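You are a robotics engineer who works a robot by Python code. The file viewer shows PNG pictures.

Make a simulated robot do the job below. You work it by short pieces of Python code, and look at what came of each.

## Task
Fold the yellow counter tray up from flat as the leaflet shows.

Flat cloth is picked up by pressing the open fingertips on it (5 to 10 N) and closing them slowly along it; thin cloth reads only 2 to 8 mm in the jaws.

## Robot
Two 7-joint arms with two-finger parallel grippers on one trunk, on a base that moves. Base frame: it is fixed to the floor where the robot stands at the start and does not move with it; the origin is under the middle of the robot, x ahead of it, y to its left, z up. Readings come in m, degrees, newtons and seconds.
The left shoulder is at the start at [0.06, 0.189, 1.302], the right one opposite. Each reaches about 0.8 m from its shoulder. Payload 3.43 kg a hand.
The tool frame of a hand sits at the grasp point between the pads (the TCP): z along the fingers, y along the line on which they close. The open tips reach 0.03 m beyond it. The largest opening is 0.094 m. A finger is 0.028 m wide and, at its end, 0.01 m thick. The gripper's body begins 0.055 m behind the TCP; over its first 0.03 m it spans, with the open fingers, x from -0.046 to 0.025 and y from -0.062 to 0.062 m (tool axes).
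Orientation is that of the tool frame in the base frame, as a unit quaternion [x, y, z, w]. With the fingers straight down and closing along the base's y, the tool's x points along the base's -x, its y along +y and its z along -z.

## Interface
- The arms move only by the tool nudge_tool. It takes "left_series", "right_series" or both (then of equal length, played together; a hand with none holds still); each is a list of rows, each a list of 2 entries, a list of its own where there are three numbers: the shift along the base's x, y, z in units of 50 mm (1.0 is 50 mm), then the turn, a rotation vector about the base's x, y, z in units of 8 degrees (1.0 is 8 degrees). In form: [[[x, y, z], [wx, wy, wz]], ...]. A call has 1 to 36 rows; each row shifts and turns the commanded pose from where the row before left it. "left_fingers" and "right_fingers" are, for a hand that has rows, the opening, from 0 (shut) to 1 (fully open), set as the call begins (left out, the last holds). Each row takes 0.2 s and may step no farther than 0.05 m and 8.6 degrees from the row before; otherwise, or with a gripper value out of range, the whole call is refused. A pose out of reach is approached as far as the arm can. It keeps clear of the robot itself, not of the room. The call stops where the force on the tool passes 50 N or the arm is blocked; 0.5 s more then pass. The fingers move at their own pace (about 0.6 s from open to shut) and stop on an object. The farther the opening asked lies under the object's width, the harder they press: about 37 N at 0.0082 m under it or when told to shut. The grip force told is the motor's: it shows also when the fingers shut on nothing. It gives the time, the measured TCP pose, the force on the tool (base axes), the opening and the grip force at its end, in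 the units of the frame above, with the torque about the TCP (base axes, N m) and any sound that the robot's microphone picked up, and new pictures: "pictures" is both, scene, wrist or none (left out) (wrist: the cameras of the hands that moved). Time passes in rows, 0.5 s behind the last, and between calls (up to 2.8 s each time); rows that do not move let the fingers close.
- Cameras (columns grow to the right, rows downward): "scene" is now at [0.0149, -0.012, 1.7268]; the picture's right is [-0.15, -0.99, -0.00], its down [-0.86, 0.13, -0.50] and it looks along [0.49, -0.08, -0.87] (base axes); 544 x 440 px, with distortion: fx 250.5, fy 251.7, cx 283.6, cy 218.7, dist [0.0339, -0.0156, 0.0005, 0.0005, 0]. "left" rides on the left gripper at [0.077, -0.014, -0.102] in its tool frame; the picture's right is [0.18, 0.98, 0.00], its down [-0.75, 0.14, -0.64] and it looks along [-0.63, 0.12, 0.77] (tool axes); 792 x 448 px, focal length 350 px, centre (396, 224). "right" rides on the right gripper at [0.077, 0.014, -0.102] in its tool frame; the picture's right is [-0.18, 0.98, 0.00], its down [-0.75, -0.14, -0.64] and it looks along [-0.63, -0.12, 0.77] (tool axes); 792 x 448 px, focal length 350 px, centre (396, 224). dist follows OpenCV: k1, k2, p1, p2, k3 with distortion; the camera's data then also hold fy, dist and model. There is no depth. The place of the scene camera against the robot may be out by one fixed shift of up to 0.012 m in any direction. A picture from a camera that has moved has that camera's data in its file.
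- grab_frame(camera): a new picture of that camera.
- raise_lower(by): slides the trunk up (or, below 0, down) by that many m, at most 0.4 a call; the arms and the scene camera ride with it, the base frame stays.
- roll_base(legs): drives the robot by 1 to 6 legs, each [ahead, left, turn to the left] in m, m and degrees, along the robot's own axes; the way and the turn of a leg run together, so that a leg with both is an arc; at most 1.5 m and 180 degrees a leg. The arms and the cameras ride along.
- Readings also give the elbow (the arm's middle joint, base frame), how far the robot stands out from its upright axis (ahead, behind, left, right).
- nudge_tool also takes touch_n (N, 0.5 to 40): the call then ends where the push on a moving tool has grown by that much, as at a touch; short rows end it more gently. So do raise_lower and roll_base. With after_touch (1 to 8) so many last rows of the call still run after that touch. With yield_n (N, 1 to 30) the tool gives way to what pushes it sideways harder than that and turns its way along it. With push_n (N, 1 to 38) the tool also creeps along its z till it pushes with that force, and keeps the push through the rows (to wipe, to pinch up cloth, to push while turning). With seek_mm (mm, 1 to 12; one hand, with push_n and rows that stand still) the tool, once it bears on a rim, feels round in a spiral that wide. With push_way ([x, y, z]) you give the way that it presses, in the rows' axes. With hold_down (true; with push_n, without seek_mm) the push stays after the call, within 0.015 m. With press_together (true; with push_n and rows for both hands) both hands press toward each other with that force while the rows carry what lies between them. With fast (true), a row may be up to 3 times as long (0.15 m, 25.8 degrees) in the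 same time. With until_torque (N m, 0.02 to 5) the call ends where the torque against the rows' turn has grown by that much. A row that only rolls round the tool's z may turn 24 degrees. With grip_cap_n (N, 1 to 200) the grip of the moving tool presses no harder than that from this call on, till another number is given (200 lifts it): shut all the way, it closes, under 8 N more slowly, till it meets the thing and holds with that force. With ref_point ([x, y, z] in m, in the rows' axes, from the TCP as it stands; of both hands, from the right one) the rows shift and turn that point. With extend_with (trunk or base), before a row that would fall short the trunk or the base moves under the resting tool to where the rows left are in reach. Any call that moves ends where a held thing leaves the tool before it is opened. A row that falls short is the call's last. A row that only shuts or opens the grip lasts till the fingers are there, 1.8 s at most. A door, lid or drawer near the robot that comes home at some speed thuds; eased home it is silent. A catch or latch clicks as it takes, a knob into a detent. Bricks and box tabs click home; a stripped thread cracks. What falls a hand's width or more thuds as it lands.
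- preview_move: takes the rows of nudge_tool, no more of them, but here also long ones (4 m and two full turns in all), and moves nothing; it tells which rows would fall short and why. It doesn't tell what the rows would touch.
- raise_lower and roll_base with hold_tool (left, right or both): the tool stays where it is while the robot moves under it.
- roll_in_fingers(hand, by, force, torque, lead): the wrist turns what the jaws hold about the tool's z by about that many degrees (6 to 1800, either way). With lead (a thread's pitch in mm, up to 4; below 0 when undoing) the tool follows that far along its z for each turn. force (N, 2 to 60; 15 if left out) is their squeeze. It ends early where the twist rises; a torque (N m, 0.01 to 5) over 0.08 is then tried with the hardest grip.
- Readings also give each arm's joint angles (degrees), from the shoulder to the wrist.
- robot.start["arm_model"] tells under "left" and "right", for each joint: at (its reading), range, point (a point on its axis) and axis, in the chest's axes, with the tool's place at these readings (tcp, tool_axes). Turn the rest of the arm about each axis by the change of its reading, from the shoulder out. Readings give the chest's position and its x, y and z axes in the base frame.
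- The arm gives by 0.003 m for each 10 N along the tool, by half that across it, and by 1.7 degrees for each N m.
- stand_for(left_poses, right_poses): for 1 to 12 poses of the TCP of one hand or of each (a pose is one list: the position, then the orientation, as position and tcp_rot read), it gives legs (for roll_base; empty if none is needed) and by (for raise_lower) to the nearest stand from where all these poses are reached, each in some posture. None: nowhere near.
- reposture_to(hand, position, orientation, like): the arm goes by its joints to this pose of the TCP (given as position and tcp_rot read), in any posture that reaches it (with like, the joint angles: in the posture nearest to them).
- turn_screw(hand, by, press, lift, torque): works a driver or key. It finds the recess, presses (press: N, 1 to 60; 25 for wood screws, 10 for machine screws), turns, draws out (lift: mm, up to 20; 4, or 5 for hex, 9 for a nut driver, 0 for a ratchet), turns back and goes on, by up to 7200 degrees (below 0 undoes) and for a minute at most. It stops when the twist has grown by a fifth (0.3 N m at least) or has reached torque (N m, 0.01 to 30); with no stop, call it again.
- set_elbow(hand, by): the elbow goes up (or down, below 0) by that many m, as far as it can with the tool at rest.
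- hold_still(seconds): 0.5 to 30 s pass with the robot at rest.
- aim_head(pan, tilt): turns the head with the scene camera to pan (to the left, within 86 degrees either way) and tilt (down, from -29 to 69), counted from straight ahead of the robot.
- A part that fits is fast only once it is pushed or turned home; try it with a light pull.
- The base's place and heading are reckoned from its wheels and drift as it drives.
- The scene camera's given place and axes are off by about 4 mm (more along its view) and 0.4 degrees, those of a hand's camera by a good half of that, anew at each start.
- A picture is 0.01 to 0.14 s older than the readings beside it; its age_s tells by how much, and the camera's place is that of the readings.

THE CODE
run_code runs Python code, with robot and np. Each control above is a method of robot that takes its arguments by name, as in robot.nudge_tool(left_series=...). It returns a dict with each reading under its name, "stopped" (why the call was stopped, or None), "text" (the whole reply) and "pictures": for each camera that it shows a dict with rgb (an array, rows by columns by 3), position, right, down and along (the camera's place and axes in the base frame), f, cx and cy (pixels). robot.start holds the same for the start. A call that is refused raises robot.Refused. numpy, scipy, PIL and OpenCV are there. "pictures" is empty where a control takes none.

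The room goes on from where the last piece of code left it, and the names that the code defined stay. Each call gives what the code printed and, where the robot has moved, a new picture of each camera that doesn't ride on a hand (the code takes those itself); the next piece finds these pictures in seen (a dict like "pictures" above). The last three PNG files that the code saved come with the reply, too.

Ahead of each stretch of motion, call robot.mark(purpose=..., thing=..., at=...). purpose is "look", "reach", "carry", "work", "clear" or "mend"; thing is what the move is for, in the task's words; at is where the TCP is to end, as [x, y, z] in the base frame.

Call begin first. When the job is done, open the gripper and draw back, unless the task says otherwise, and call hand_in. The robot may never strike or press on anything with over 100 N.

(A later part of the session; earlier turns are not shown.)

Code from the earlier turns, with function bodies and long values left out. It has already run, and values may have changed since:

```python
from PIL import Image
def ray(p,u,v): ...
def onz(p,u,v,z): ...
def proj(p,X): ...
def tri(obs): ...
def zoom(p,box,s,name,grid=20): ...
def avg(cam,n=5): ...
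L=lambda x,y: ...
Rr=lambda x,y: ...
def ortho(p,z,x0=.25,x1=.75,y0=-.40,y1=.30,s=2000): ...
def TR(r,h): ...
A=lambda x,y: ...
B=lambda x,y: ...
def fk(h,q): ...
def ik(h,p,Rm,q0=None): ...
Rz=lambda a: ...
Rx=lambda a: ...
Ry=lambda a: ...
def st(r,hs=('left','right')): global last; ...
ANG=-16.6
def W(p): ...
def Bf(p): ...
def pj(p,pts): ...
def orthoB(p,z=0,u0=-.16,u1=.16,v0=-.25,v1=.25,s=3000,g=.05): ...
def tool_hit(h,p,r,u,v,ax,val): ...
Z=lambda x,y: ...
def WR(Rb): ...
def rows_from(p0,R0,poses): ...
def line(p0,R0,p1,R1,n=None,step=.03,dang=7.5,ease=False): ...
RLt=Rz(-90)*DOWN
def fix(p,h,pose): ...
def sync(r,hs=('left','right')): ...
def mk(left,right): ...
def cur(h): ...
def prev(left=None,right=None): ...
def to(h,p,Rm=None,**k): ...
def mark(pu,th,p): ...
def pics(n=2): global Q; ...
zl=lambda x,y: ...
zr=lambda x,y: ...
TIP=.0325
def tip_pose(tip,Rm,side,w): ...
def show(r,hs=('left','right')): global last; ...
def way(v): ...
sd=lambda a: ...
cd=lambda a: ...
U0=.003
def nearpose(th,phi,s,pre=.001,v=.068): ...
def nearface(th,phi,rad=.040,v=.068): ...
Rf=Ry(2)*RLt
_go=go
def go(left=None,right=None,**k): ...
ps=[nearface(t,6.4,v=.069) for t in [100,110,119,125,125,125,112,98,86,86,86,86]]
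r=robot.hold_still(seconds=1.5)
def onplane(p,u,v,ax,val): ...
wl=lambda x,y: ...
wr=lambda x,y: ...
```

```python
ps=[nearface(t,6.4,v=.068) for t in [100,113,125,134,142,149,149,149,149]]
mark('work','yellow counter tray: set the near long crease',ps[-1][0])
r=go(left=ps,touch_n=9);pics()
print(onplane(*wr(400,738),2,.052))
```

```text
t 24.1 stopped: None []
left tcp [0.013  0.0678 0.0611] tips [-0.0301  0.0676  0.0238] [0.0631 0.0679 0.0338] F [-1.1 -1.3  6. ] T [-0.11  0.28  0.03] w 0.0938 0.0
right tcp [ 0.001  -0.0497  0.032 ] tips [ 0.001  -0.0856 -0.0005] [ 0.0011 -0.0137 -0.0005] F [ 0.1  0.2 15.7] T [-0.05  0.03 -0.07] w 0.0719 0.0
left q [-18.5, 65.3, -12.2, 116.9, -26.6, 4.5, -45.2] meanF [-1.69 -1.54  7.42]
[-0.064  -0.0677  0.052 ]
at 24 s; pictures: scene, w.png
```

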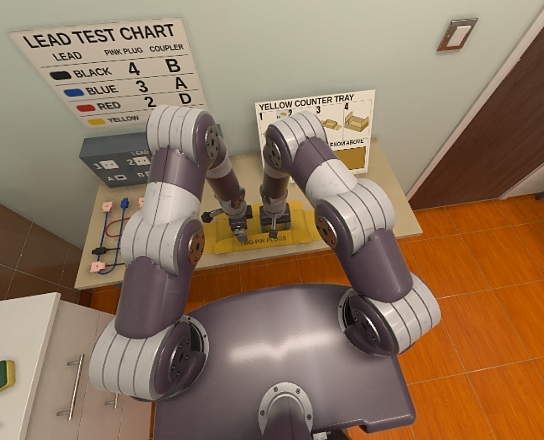

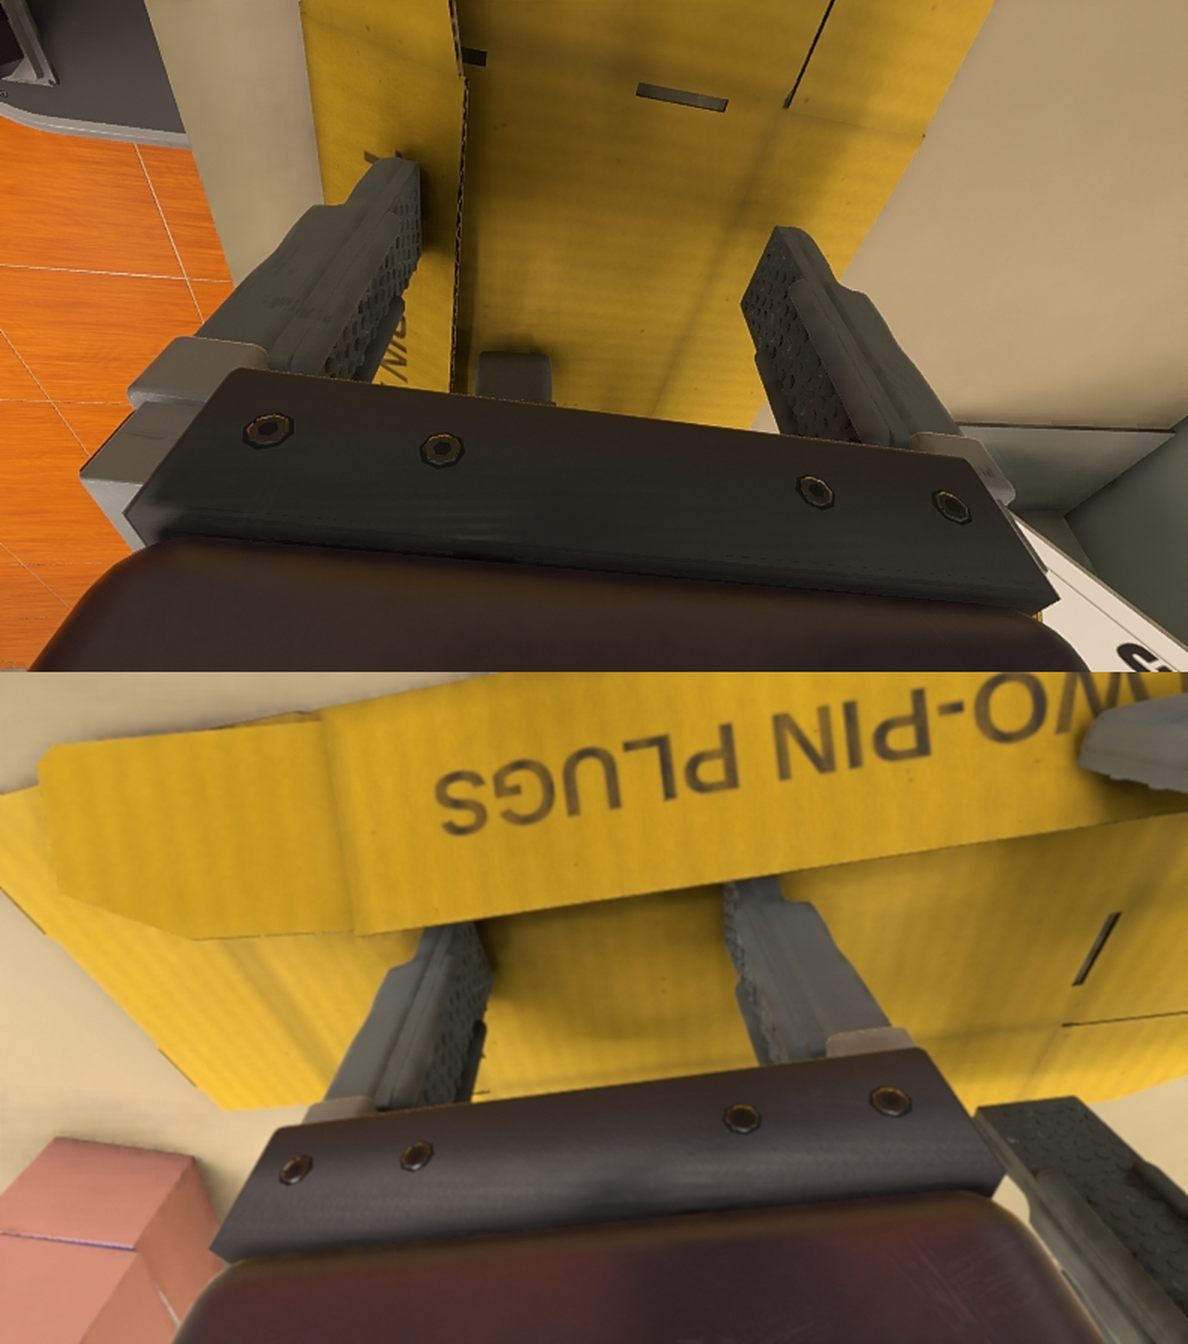

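```python
r=robot.hold_still(seconds=1.5);print(Rz(-ANG).apply(r['left_mean force']))
ps=[nearface(135,6.4),nearface(120,6.4,.043),nearface(105,6.4,.045),nearface(92,6.4,.047),nearface(80,6.4,.049),tip_pose([-.073,.068,.066],Ry(-5)*RLt,-1,.094)]
mark('clear','yellow counter tray: near long wall',ps[-1][0])
r=go(left=ps);pics()
```

```text
[-2.0143 -1.644   4.4   ]
t 28.8 stopped: None []
left tcp [-0.0284  0.0654  0.1017] tips [-0.072   0.0654  0.0648] [0.0214 0.0656 0.0739] F [-0.5  0.  -0.4] T [-0.02 -0.02 -0.02] w 0.0938 0.0
right tcp [ 0.001  -0.0497  0.032 ] tips [ 0.001  -0.0856 -0.0005] [ 0.0011 -0.0137 -0.0005] F [-0.3  0.1 16.9] T [-0.06  0.03 -0.03] w 0.0719 0.1
left q [-20.8, 49.0, 0.9, 121.7, -32.8, 3.9, -36.7] meanF None
at 29 s; pictures: scene, w.png
```

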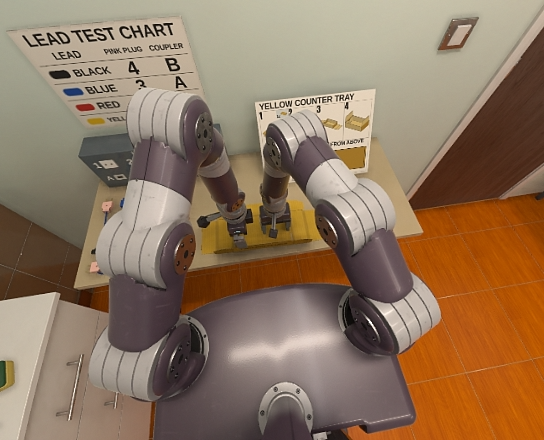

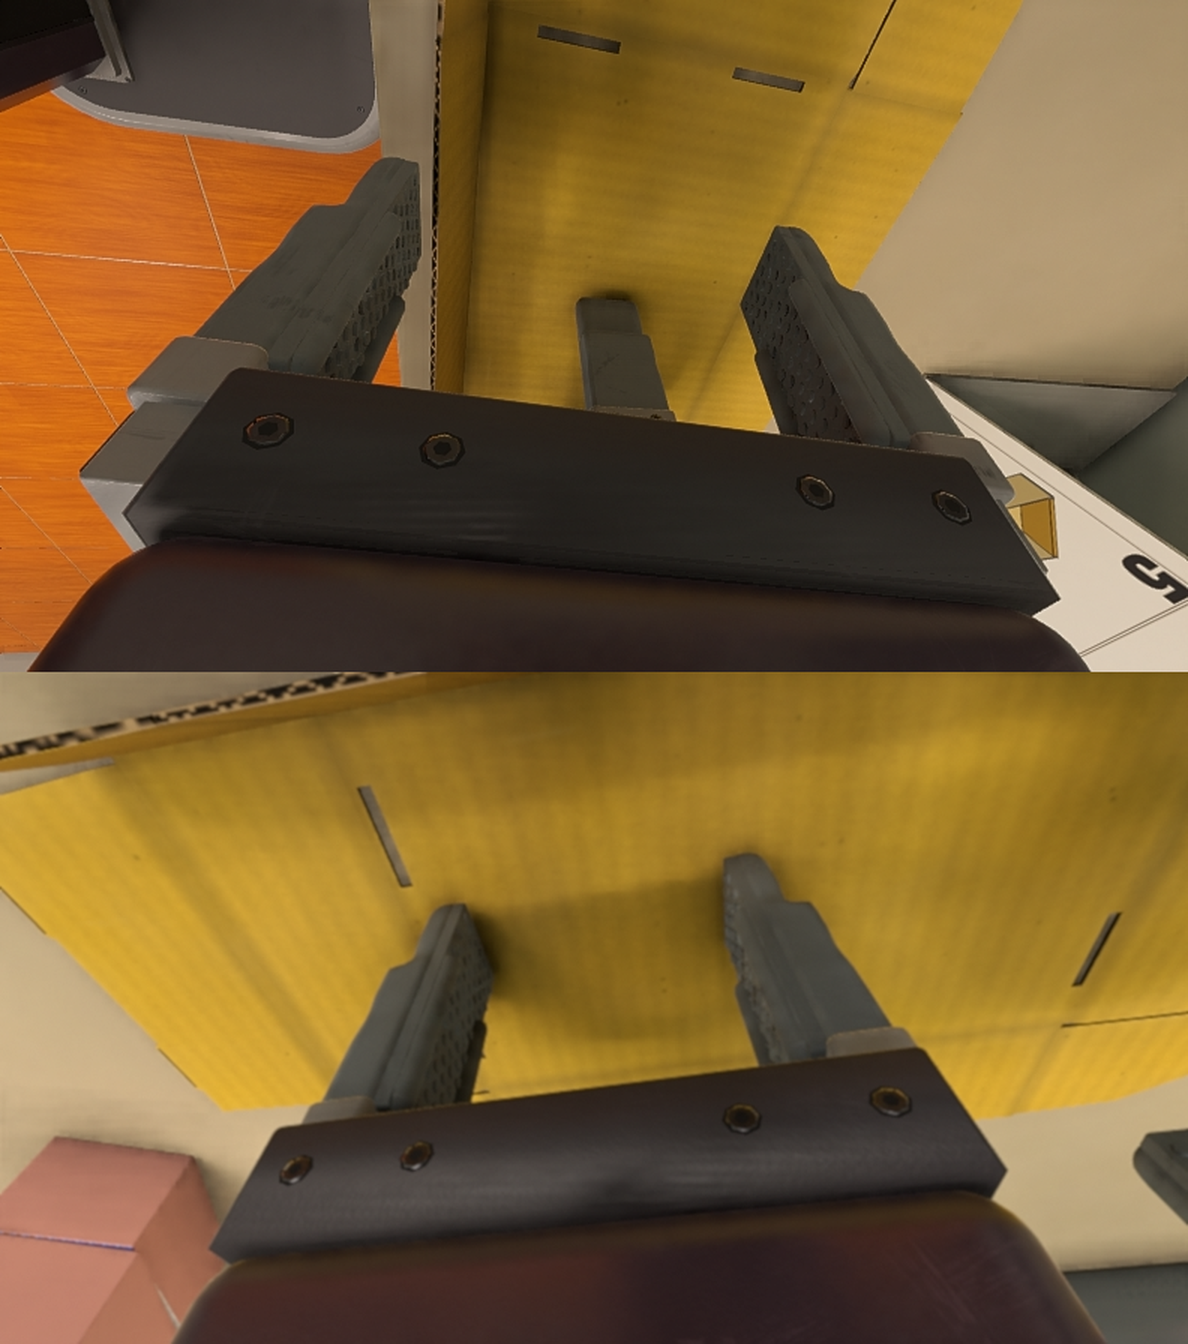

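```python
print(onplane(*wl(436,200),2,.0515),onplane(*wl(482,100),2,0),onplane(*wr(200,711),2,.0515))
print([onplane(*q,2,0) for q in (wl(579,39),wl(768,79),wl(852,87),wl(962,115),wl(862,285))])
```

```text
[-0.0701  0.0611  0.0515] [-0.061   0.0753  0.    ] [-0.0723 -0.094   0.0515]
[array([-0.0304,  0.0999,  0.    ]), array([0.0393, 0.0988, 0.    ]), array([0.0722, 0.1014, 0.    ]), array([0.1222, 0.0992, 0.    ]), array([0.1247, 0.0179, 0.    ])]
at 29 s; pictures: none, as the robot has not moved
```

```python
Rf=Rz(-.8)*Ry(2.5)*RLt
pf=tip_pose([.128,.064,.003],Rf,1,.094)
mark('reach','yellow counter tray: far long wall',pf[0])
ps=[tip_pose([u,.065,z],Rz(-.8)*Ry(f)*RLt,1,.094) for u,z,f in [(.045,.072,-3),(.075,.064,-1),(.105,.047,1),(.123,.026,2.5),(.128,.011,2.5)]]+[pf]
r=go(left=ps)
r=go(right=[cur('right')]*3,push_n=25,hold_down=True)
r=go(left=to('left',pf[0]-[0,0,.008],n=8),touch_n=2.5);pics()
zoom(Q['left'],(420,100,620,260),6,'a.png')
```

```text
t 30.4 stopped: None []
left tcp [0.0837 0.0647 0.0377] tips [0.0356 0.0654 0.007 ] [0.1293 0.0641 0.0034] F [ 0.3  0.1 -0.5] T [ 0.01 -0.03  0.05] w 0.0938 0.0
right tcp [ 0.001  -0.0497  0.032 ] tips [ 0.0011 -0.0856 -0.0005] [ 0.0009 -0.0137 -0.0005] F [-0.2 -1.5 15.8] T [ 0.    0.05 -0.07] w 0.0719 0.2
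left q [-15.1, 75.9, -11.8, 87.8, 0.8, 30.2, -76.7] meanF None
resync right 0.0014
t 31.2 stopped: None []
left tcp [0.0833 0.0647 0.0381] tips [0.0352 0.0654 0.0074] [0.1289 0.0641 0.0038] F [-1.2 -0.2 -0.6] T [ 0.02 -0.    0.01] w 0.0938 0.1
right tcp [ 0.001  -0.0497  0.0319] tips [ 0.0011 -0.0856 -0.0006] [ 0.0009 -0.0137 -0.0006] F [-1.2 -2.3 26.7] T [-0.09  0.11 -0.01] w 0.0719 0.0
right q [-21.4, 55.7, 17.2, 93.4, -0.2, 13.5, 21.8] meanF [-0.86 -0.91 22.29]
resync left 0.0032
t 33.6 stopped: stopped in row 8 (left hand): the force on the tool changed by as much as was asked; the commanded pose now lies on the row's line, as far along as the tool got ["stopped in row 8 (left hand): the force on the tool changed by as much as was asked; the commanded pose now lies on the row's line, as far along as the tool got"]
left tcp [0.0846 0.0638 0.0318] tips [0.0366 0.0645 0.0009] [ 0.1304  0.0632 -0.0023] F [-2.   0.3  1.2] T [-0.02 -0.03 -0.04] w 0.0938 0.0
right tcp [ 0.001  -0.0497  0.0319] tips [ 0.0011 -0.0856 -0.0006] [ 0.0009 -0.0137 -0.0006] F [-0.8 -1.2 23.3] T [-0.06  0.07 -0.04] w 0.0719 0.0
left q [-15.1, 76.9, -11.6, 86.7, 0.9, 30.0, -76.8] meanF None
at 34 s; pictures: scene, w.png, a.png
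```

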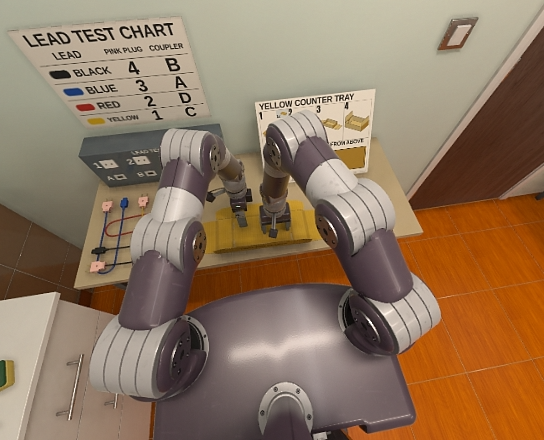

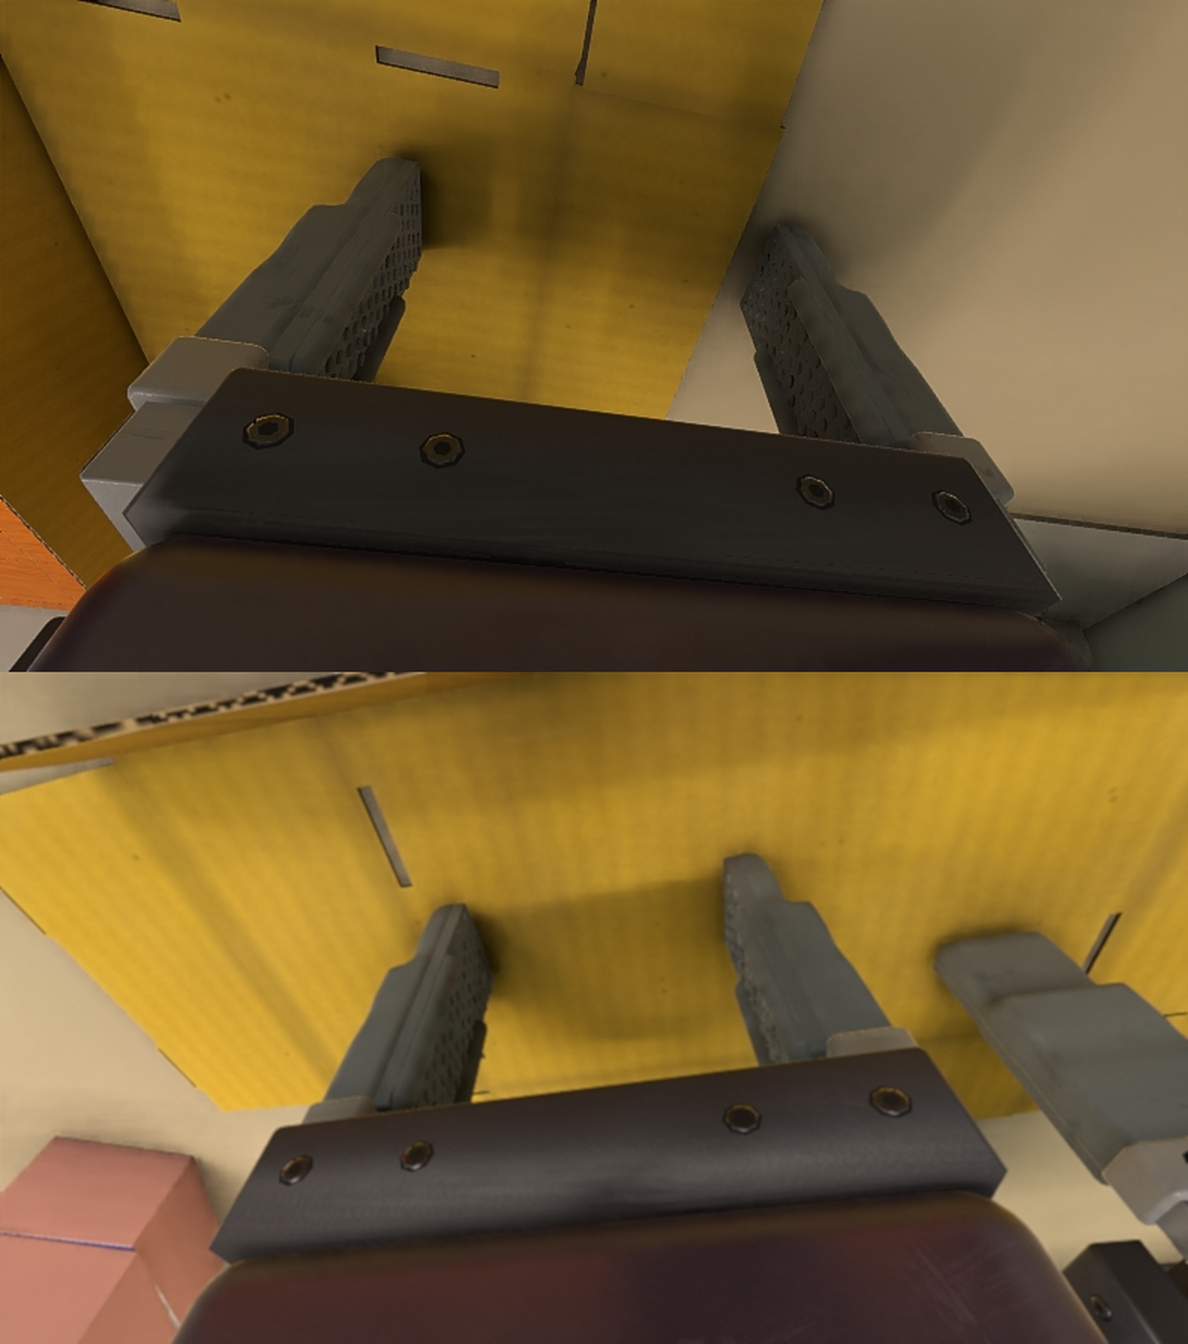

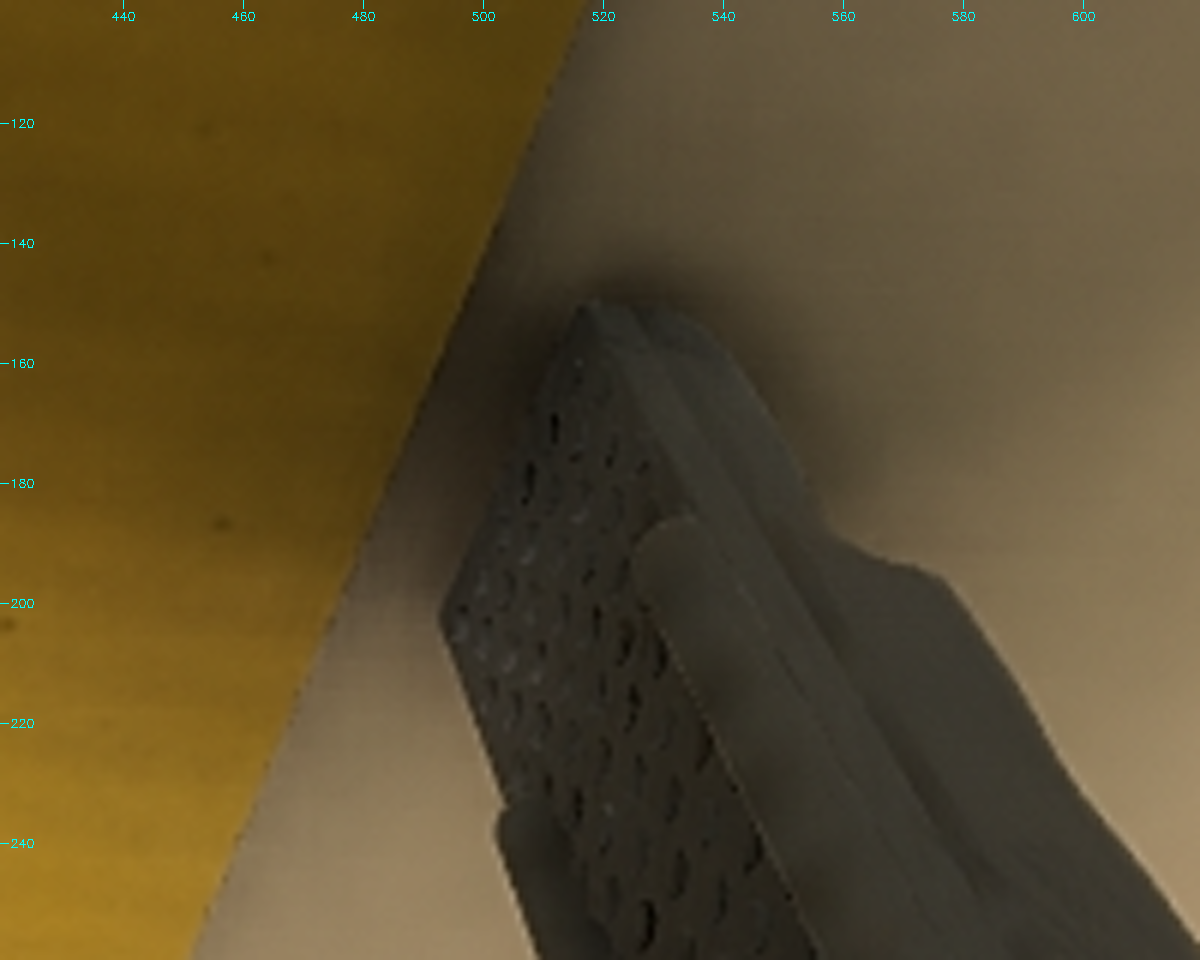

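```python
p0,_=cur('left')
mark('work','yellow counter tray: catch the far long wall by its edge',p0-[.011,0,0])
r=go(left=[(p0-[d,0,0],Rf) for d in [.002,.004,.006,.007,.008,.009,.010,.011,.012,.013,.014]],touch_n=7);pics()
zoom(Q['left'],(420,100,620,260),6,'a.png')
```

```text
resync left 0.0059
t 36.1 stopped: stopped in row 10 (left hand): the force on the tool changed by as much as was asked; the commanded pose now lies on the row's line, as far along as the tool got ["stopped in row 10 (left hand): the force on the tool changed by as much as was asked; the commanded pose now lies on the row's line, as far along as the tool got"]
left tcp [0.0765 0.0637 0.0319] tips [0.0285 0.0644 0.001 ] [ 0.1224  0.0632 -0.0021] F [1.3 0.6 1.2] T [ 0.01 -0.07 -0.02] w 0.0939 0.0
right tcp [ 0.0008 -0.0496  0.0319] tips [ 0.0011 -0.0854 -0.0007] [ 0.0009 -0.0136 -0.0005] F [-1.7 -1.3 23.2] T [-0.04  0.07  0.06] w 0.0718 0.2
left q [-15.4, 75.5, -10.7, 89.2, 0.8, 27.9, -76.4] meanF None
at 36 s; pictures: scene, w.png, a.png
```

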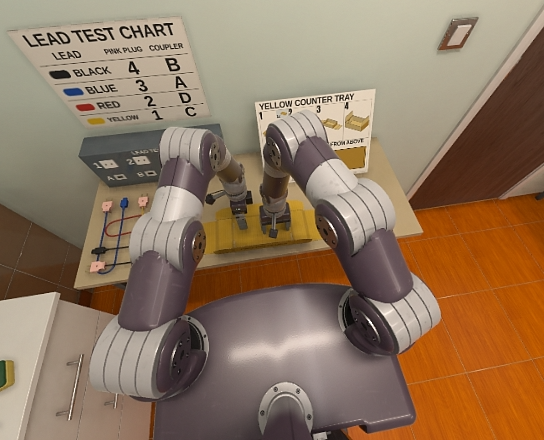

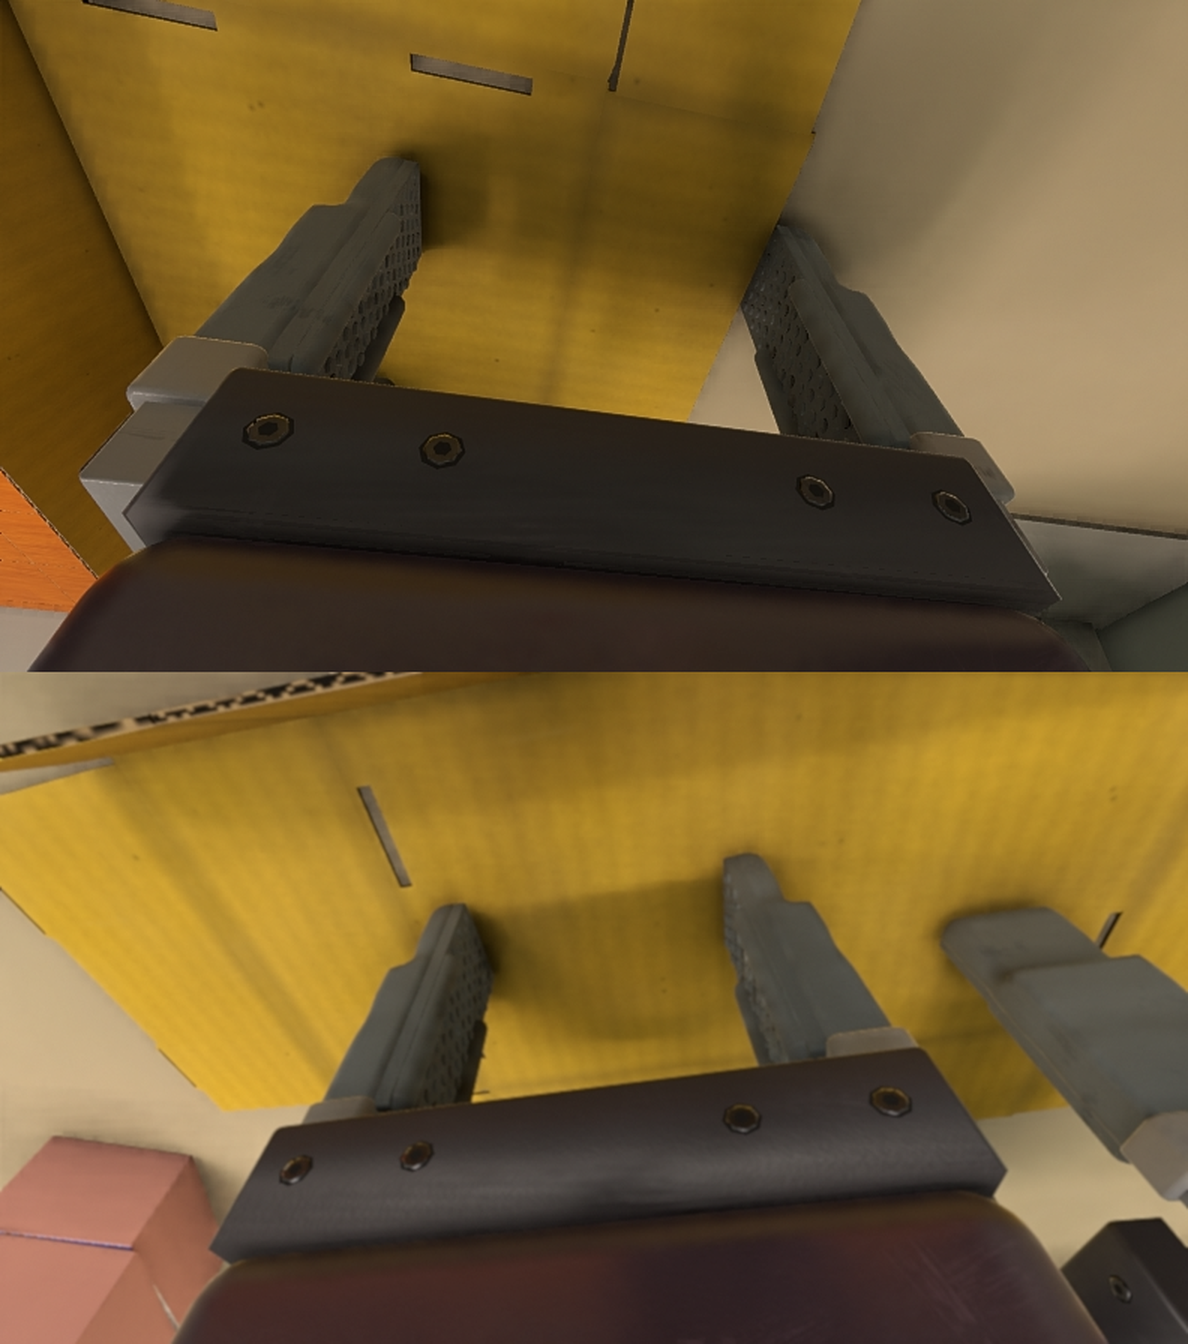

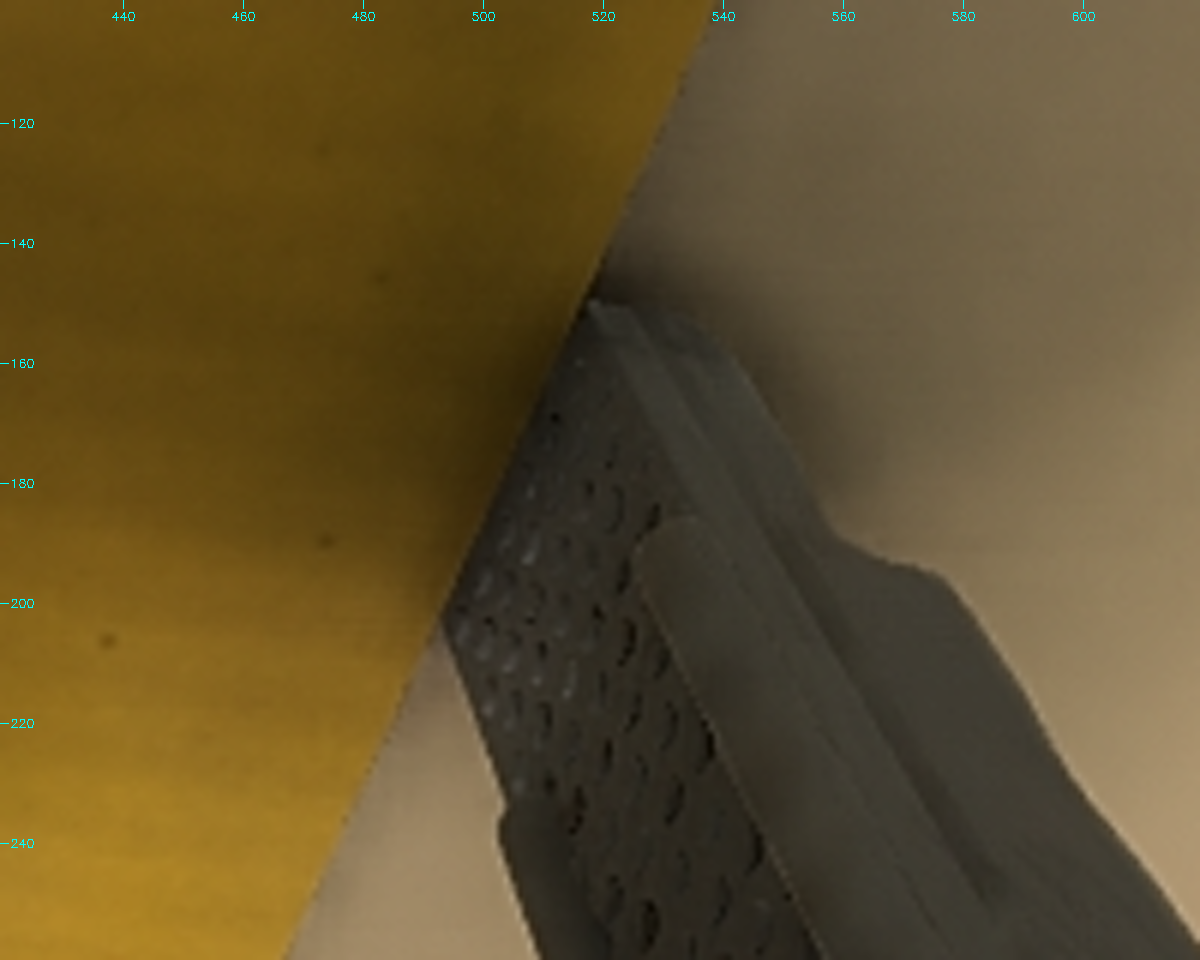

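```python
p0,_=cur('left');t0=p0+Rf.apply([0,.047,TIP]);print(t0)
HF=np.array([t0[0]-.052,t0[1],-.001])
def farpose(th,phi,rad,back=.001):
    return tip_pose(HF+[rad*cd(th)+back*sd(th),0,rad*sd(th)-back*cd(th)],Rz(-.8)*Ry(phi)*RLt,1,.094)
ps=[farpose(0,2.5,.050),farpose(0,2.5,.0485),farpose(0,2.5,.0485)]+[farpose(t,2.5+max(0,t-8)*.3,.0485) for t in [3,8,15,22,29,36,43,50,50,50]]
mark('work','yellow counter tray: fold the far long wall up',ps[-1][0])
r=go(left=ps);pics()
zoom(Q['left'],(420,100,620,260),6,'a.png')
```

```text
[ 0.122   0.0631 -0.0026]
t 39.0 stopped: None []
left tcp [0.0646 0.0649 0.0798] tips [0.0109 0.0657 0.0602] [0.1018 0.0645 0.0365] F [-0.7 -0.2 -0.4] T [-0.    0.04  0.  ] w 0.0939 0.0
right tcp [ 0.0007 -0.0496  0.0319] tips [ 0.001  -0.0854 -0.0007] [ 0.0007 -0.0136 -0.0005] F [-1.9 -2.2 26.8] T [-0.06  0.1   0.1 ] w 0.0718 0.1
left q [-14.3, 74.5, -13.3, 83.0, 4.3, 50.1, -79.9] meanF [-0.07 -0.26  0.04]
at 39 s; pictures: scene, w.png, a.png
```

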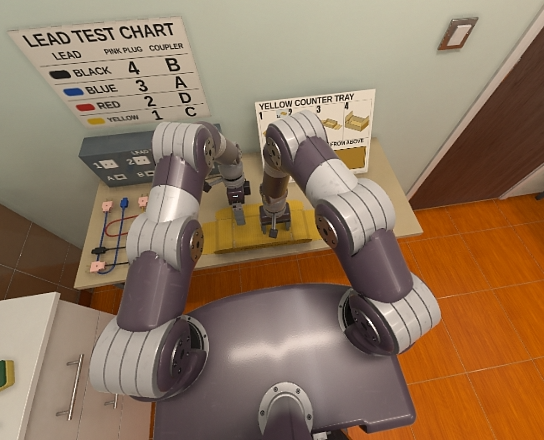

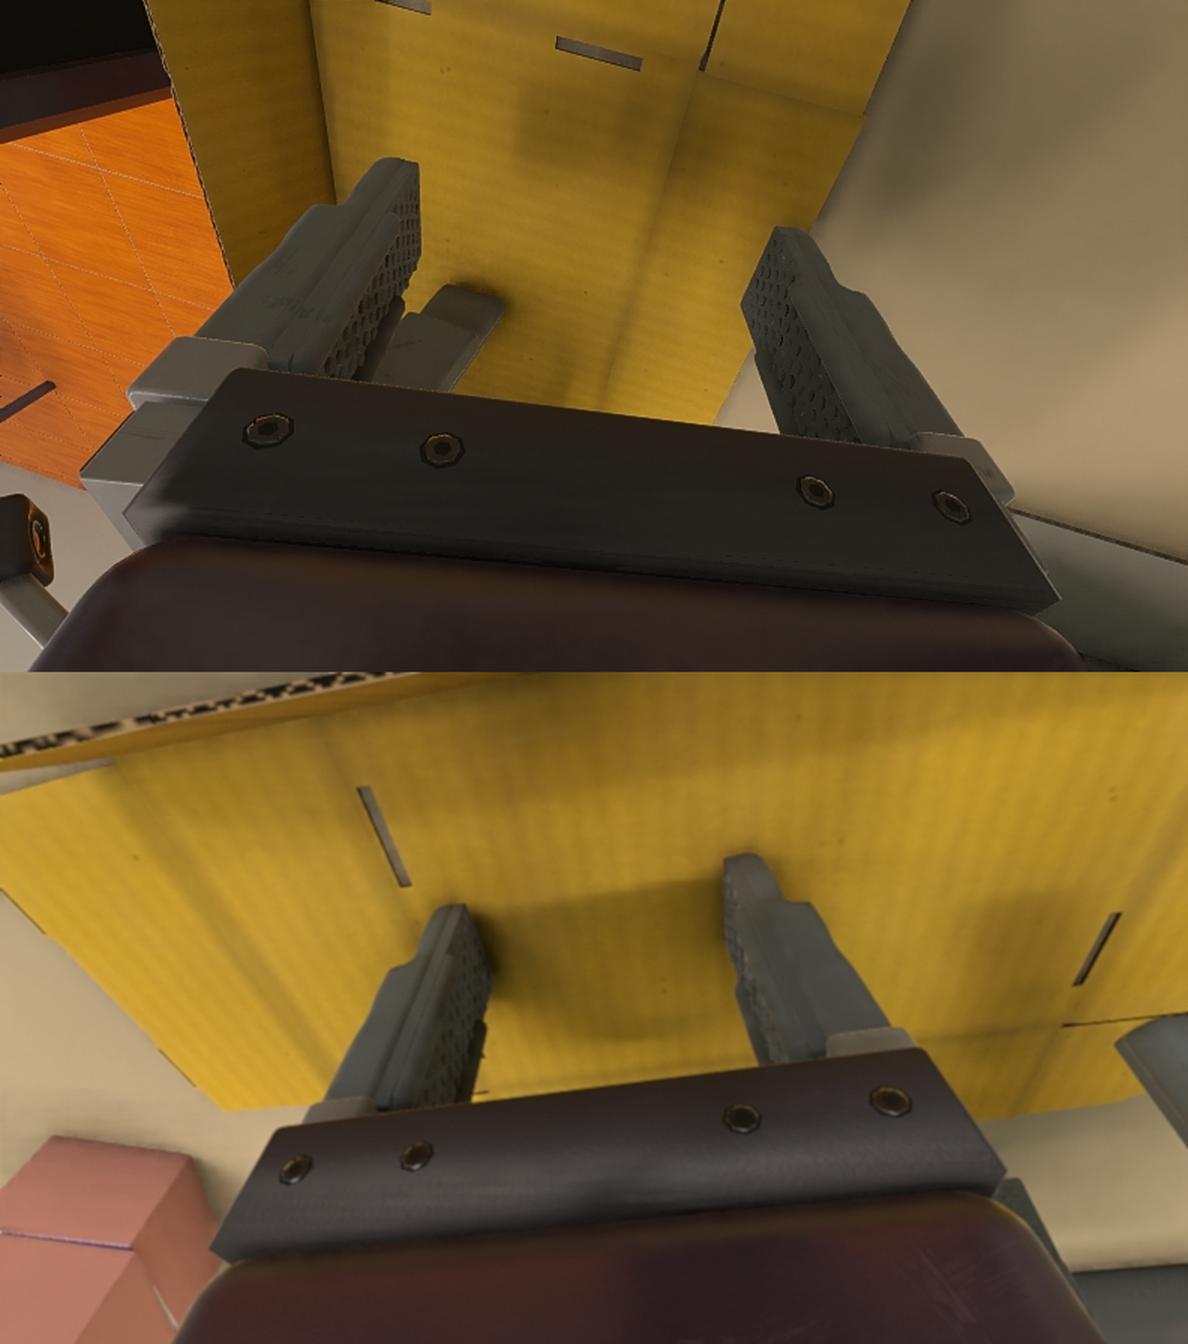

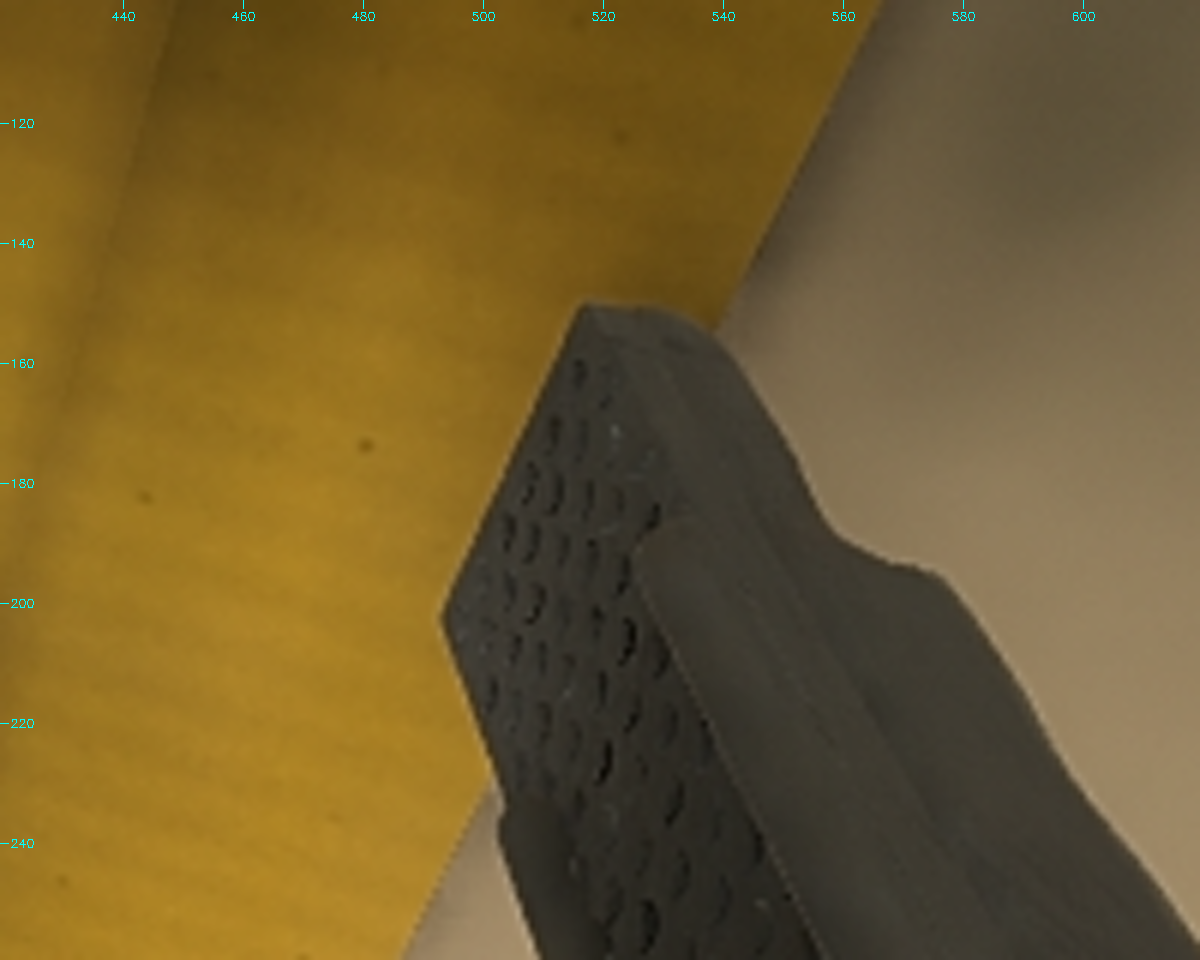

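```python
print([onplane(*q,2,0) for q in (wl(598,54),wl(702,70),wl(866,114),wl(716,422))])
for z in [0,.002,.004,.006]: print(z,onplane(*wl(866,114),2,z),onplane(*wr(1040,1113),2,z),onplane(*wr(1100,1107),2,z))
print(onplane(*wr(1063,1026),2,0))
Image.fromarray(orthoB(Q['right'],0,.02,.16,.0,.2,5000,.01)).save('a.png');Image.fromarray(orthoB(Q['left'],0,.02,.16,.0,.2,5000,.01)).save('b.png')
```

```text
[array([0.0387, 0.0999, 0.    ]), array([0.0711, 0.1026, 0.    ]), array([0.1209, 0.1018, 0.    ]), array([ 0.1208, -0.0366, -0.    ])]
0 [0.1209 0.1018 0.    ] [0.1224 0.1117 0.    ] [0.1228 0.1342 0.    ]
0.002 [0.1204 0.1022 0.002 ] [0.1194 0.1094 0.002 ] [0.1198 0.1317 0.002 ]
0.004 [0.1199 0.1026 0.004 ] [0.1164 0.1072 0.004 ] [0.1168 0.1291 0.004 ]
0.006 [0.1194 0.103  0.006 ] [0.1135 0.105  0.006 ] [0.1138 0.1266 0.006 ]
[0.072  0.1022 0.    ]
at 39 s; pictures: a.png, b.png
```

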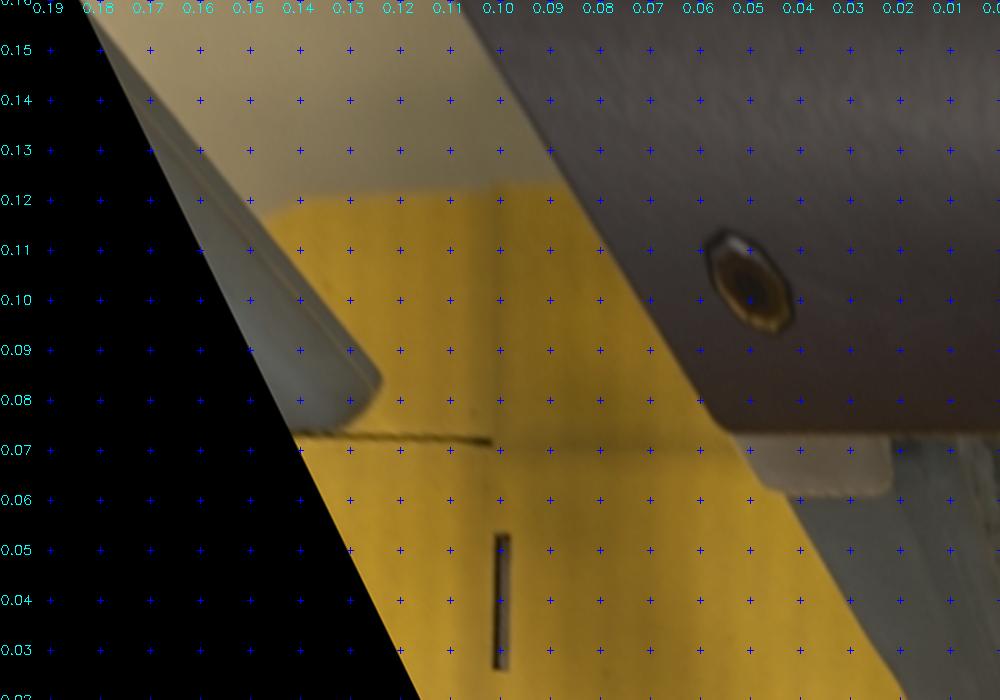

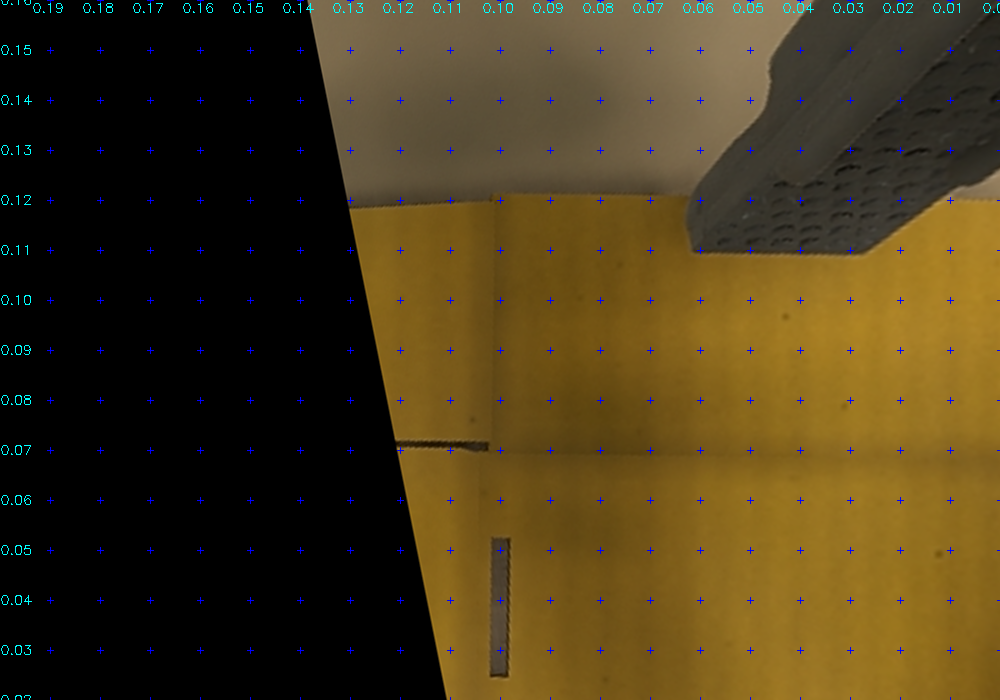

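```python
ps=[tip_pose([u,.063,z],Rz(-.5)*Ry(f)*RLt,1,.094) for u,z,f in [(.116,.028,10),(.125,.014,5),(.126,.003,3),(.125,-.0028,3),(.122,-.003,3),(.119,-.003,3),(.116,-.003,3),(.1155,-.003,3),(.1155,-.003,3),(.1155,-.003,3)]]
mark('mend','yellow counter tray: catch the far long wall again',ps[-1][0])
r=go(left=ps);pics()
zoom(Q['left'],(420,100,620,260),6,'a.png')
```

```text
t 41.0 stopped: None []
left tcp [0.0733 0.0643 0.0323] tips [0.0255 0.0643 0.0011] [ 0.1193  0.0642 -0.0015] F [10.6  3.5 -0.3] T [ 0.17 -0.32  0.14] w 0.0939 0.5
right tcp [ 0.0005 -0.0495  0.0319] tips [ 0.0008 -0.0855 -0.0006] [ 0.0002 -0.0136 -0.0006] F [-4.  -1.7 24.1] T [0.03 0.1  0.14] w 0.0719 0.0
left q [-15.5, 74.1, -8.9, 89.5, 0.8, 26.8, -75.5] meanF [9.65 4.13 0.63]
at 41 s; pictures: scene, w.png, a.png
```

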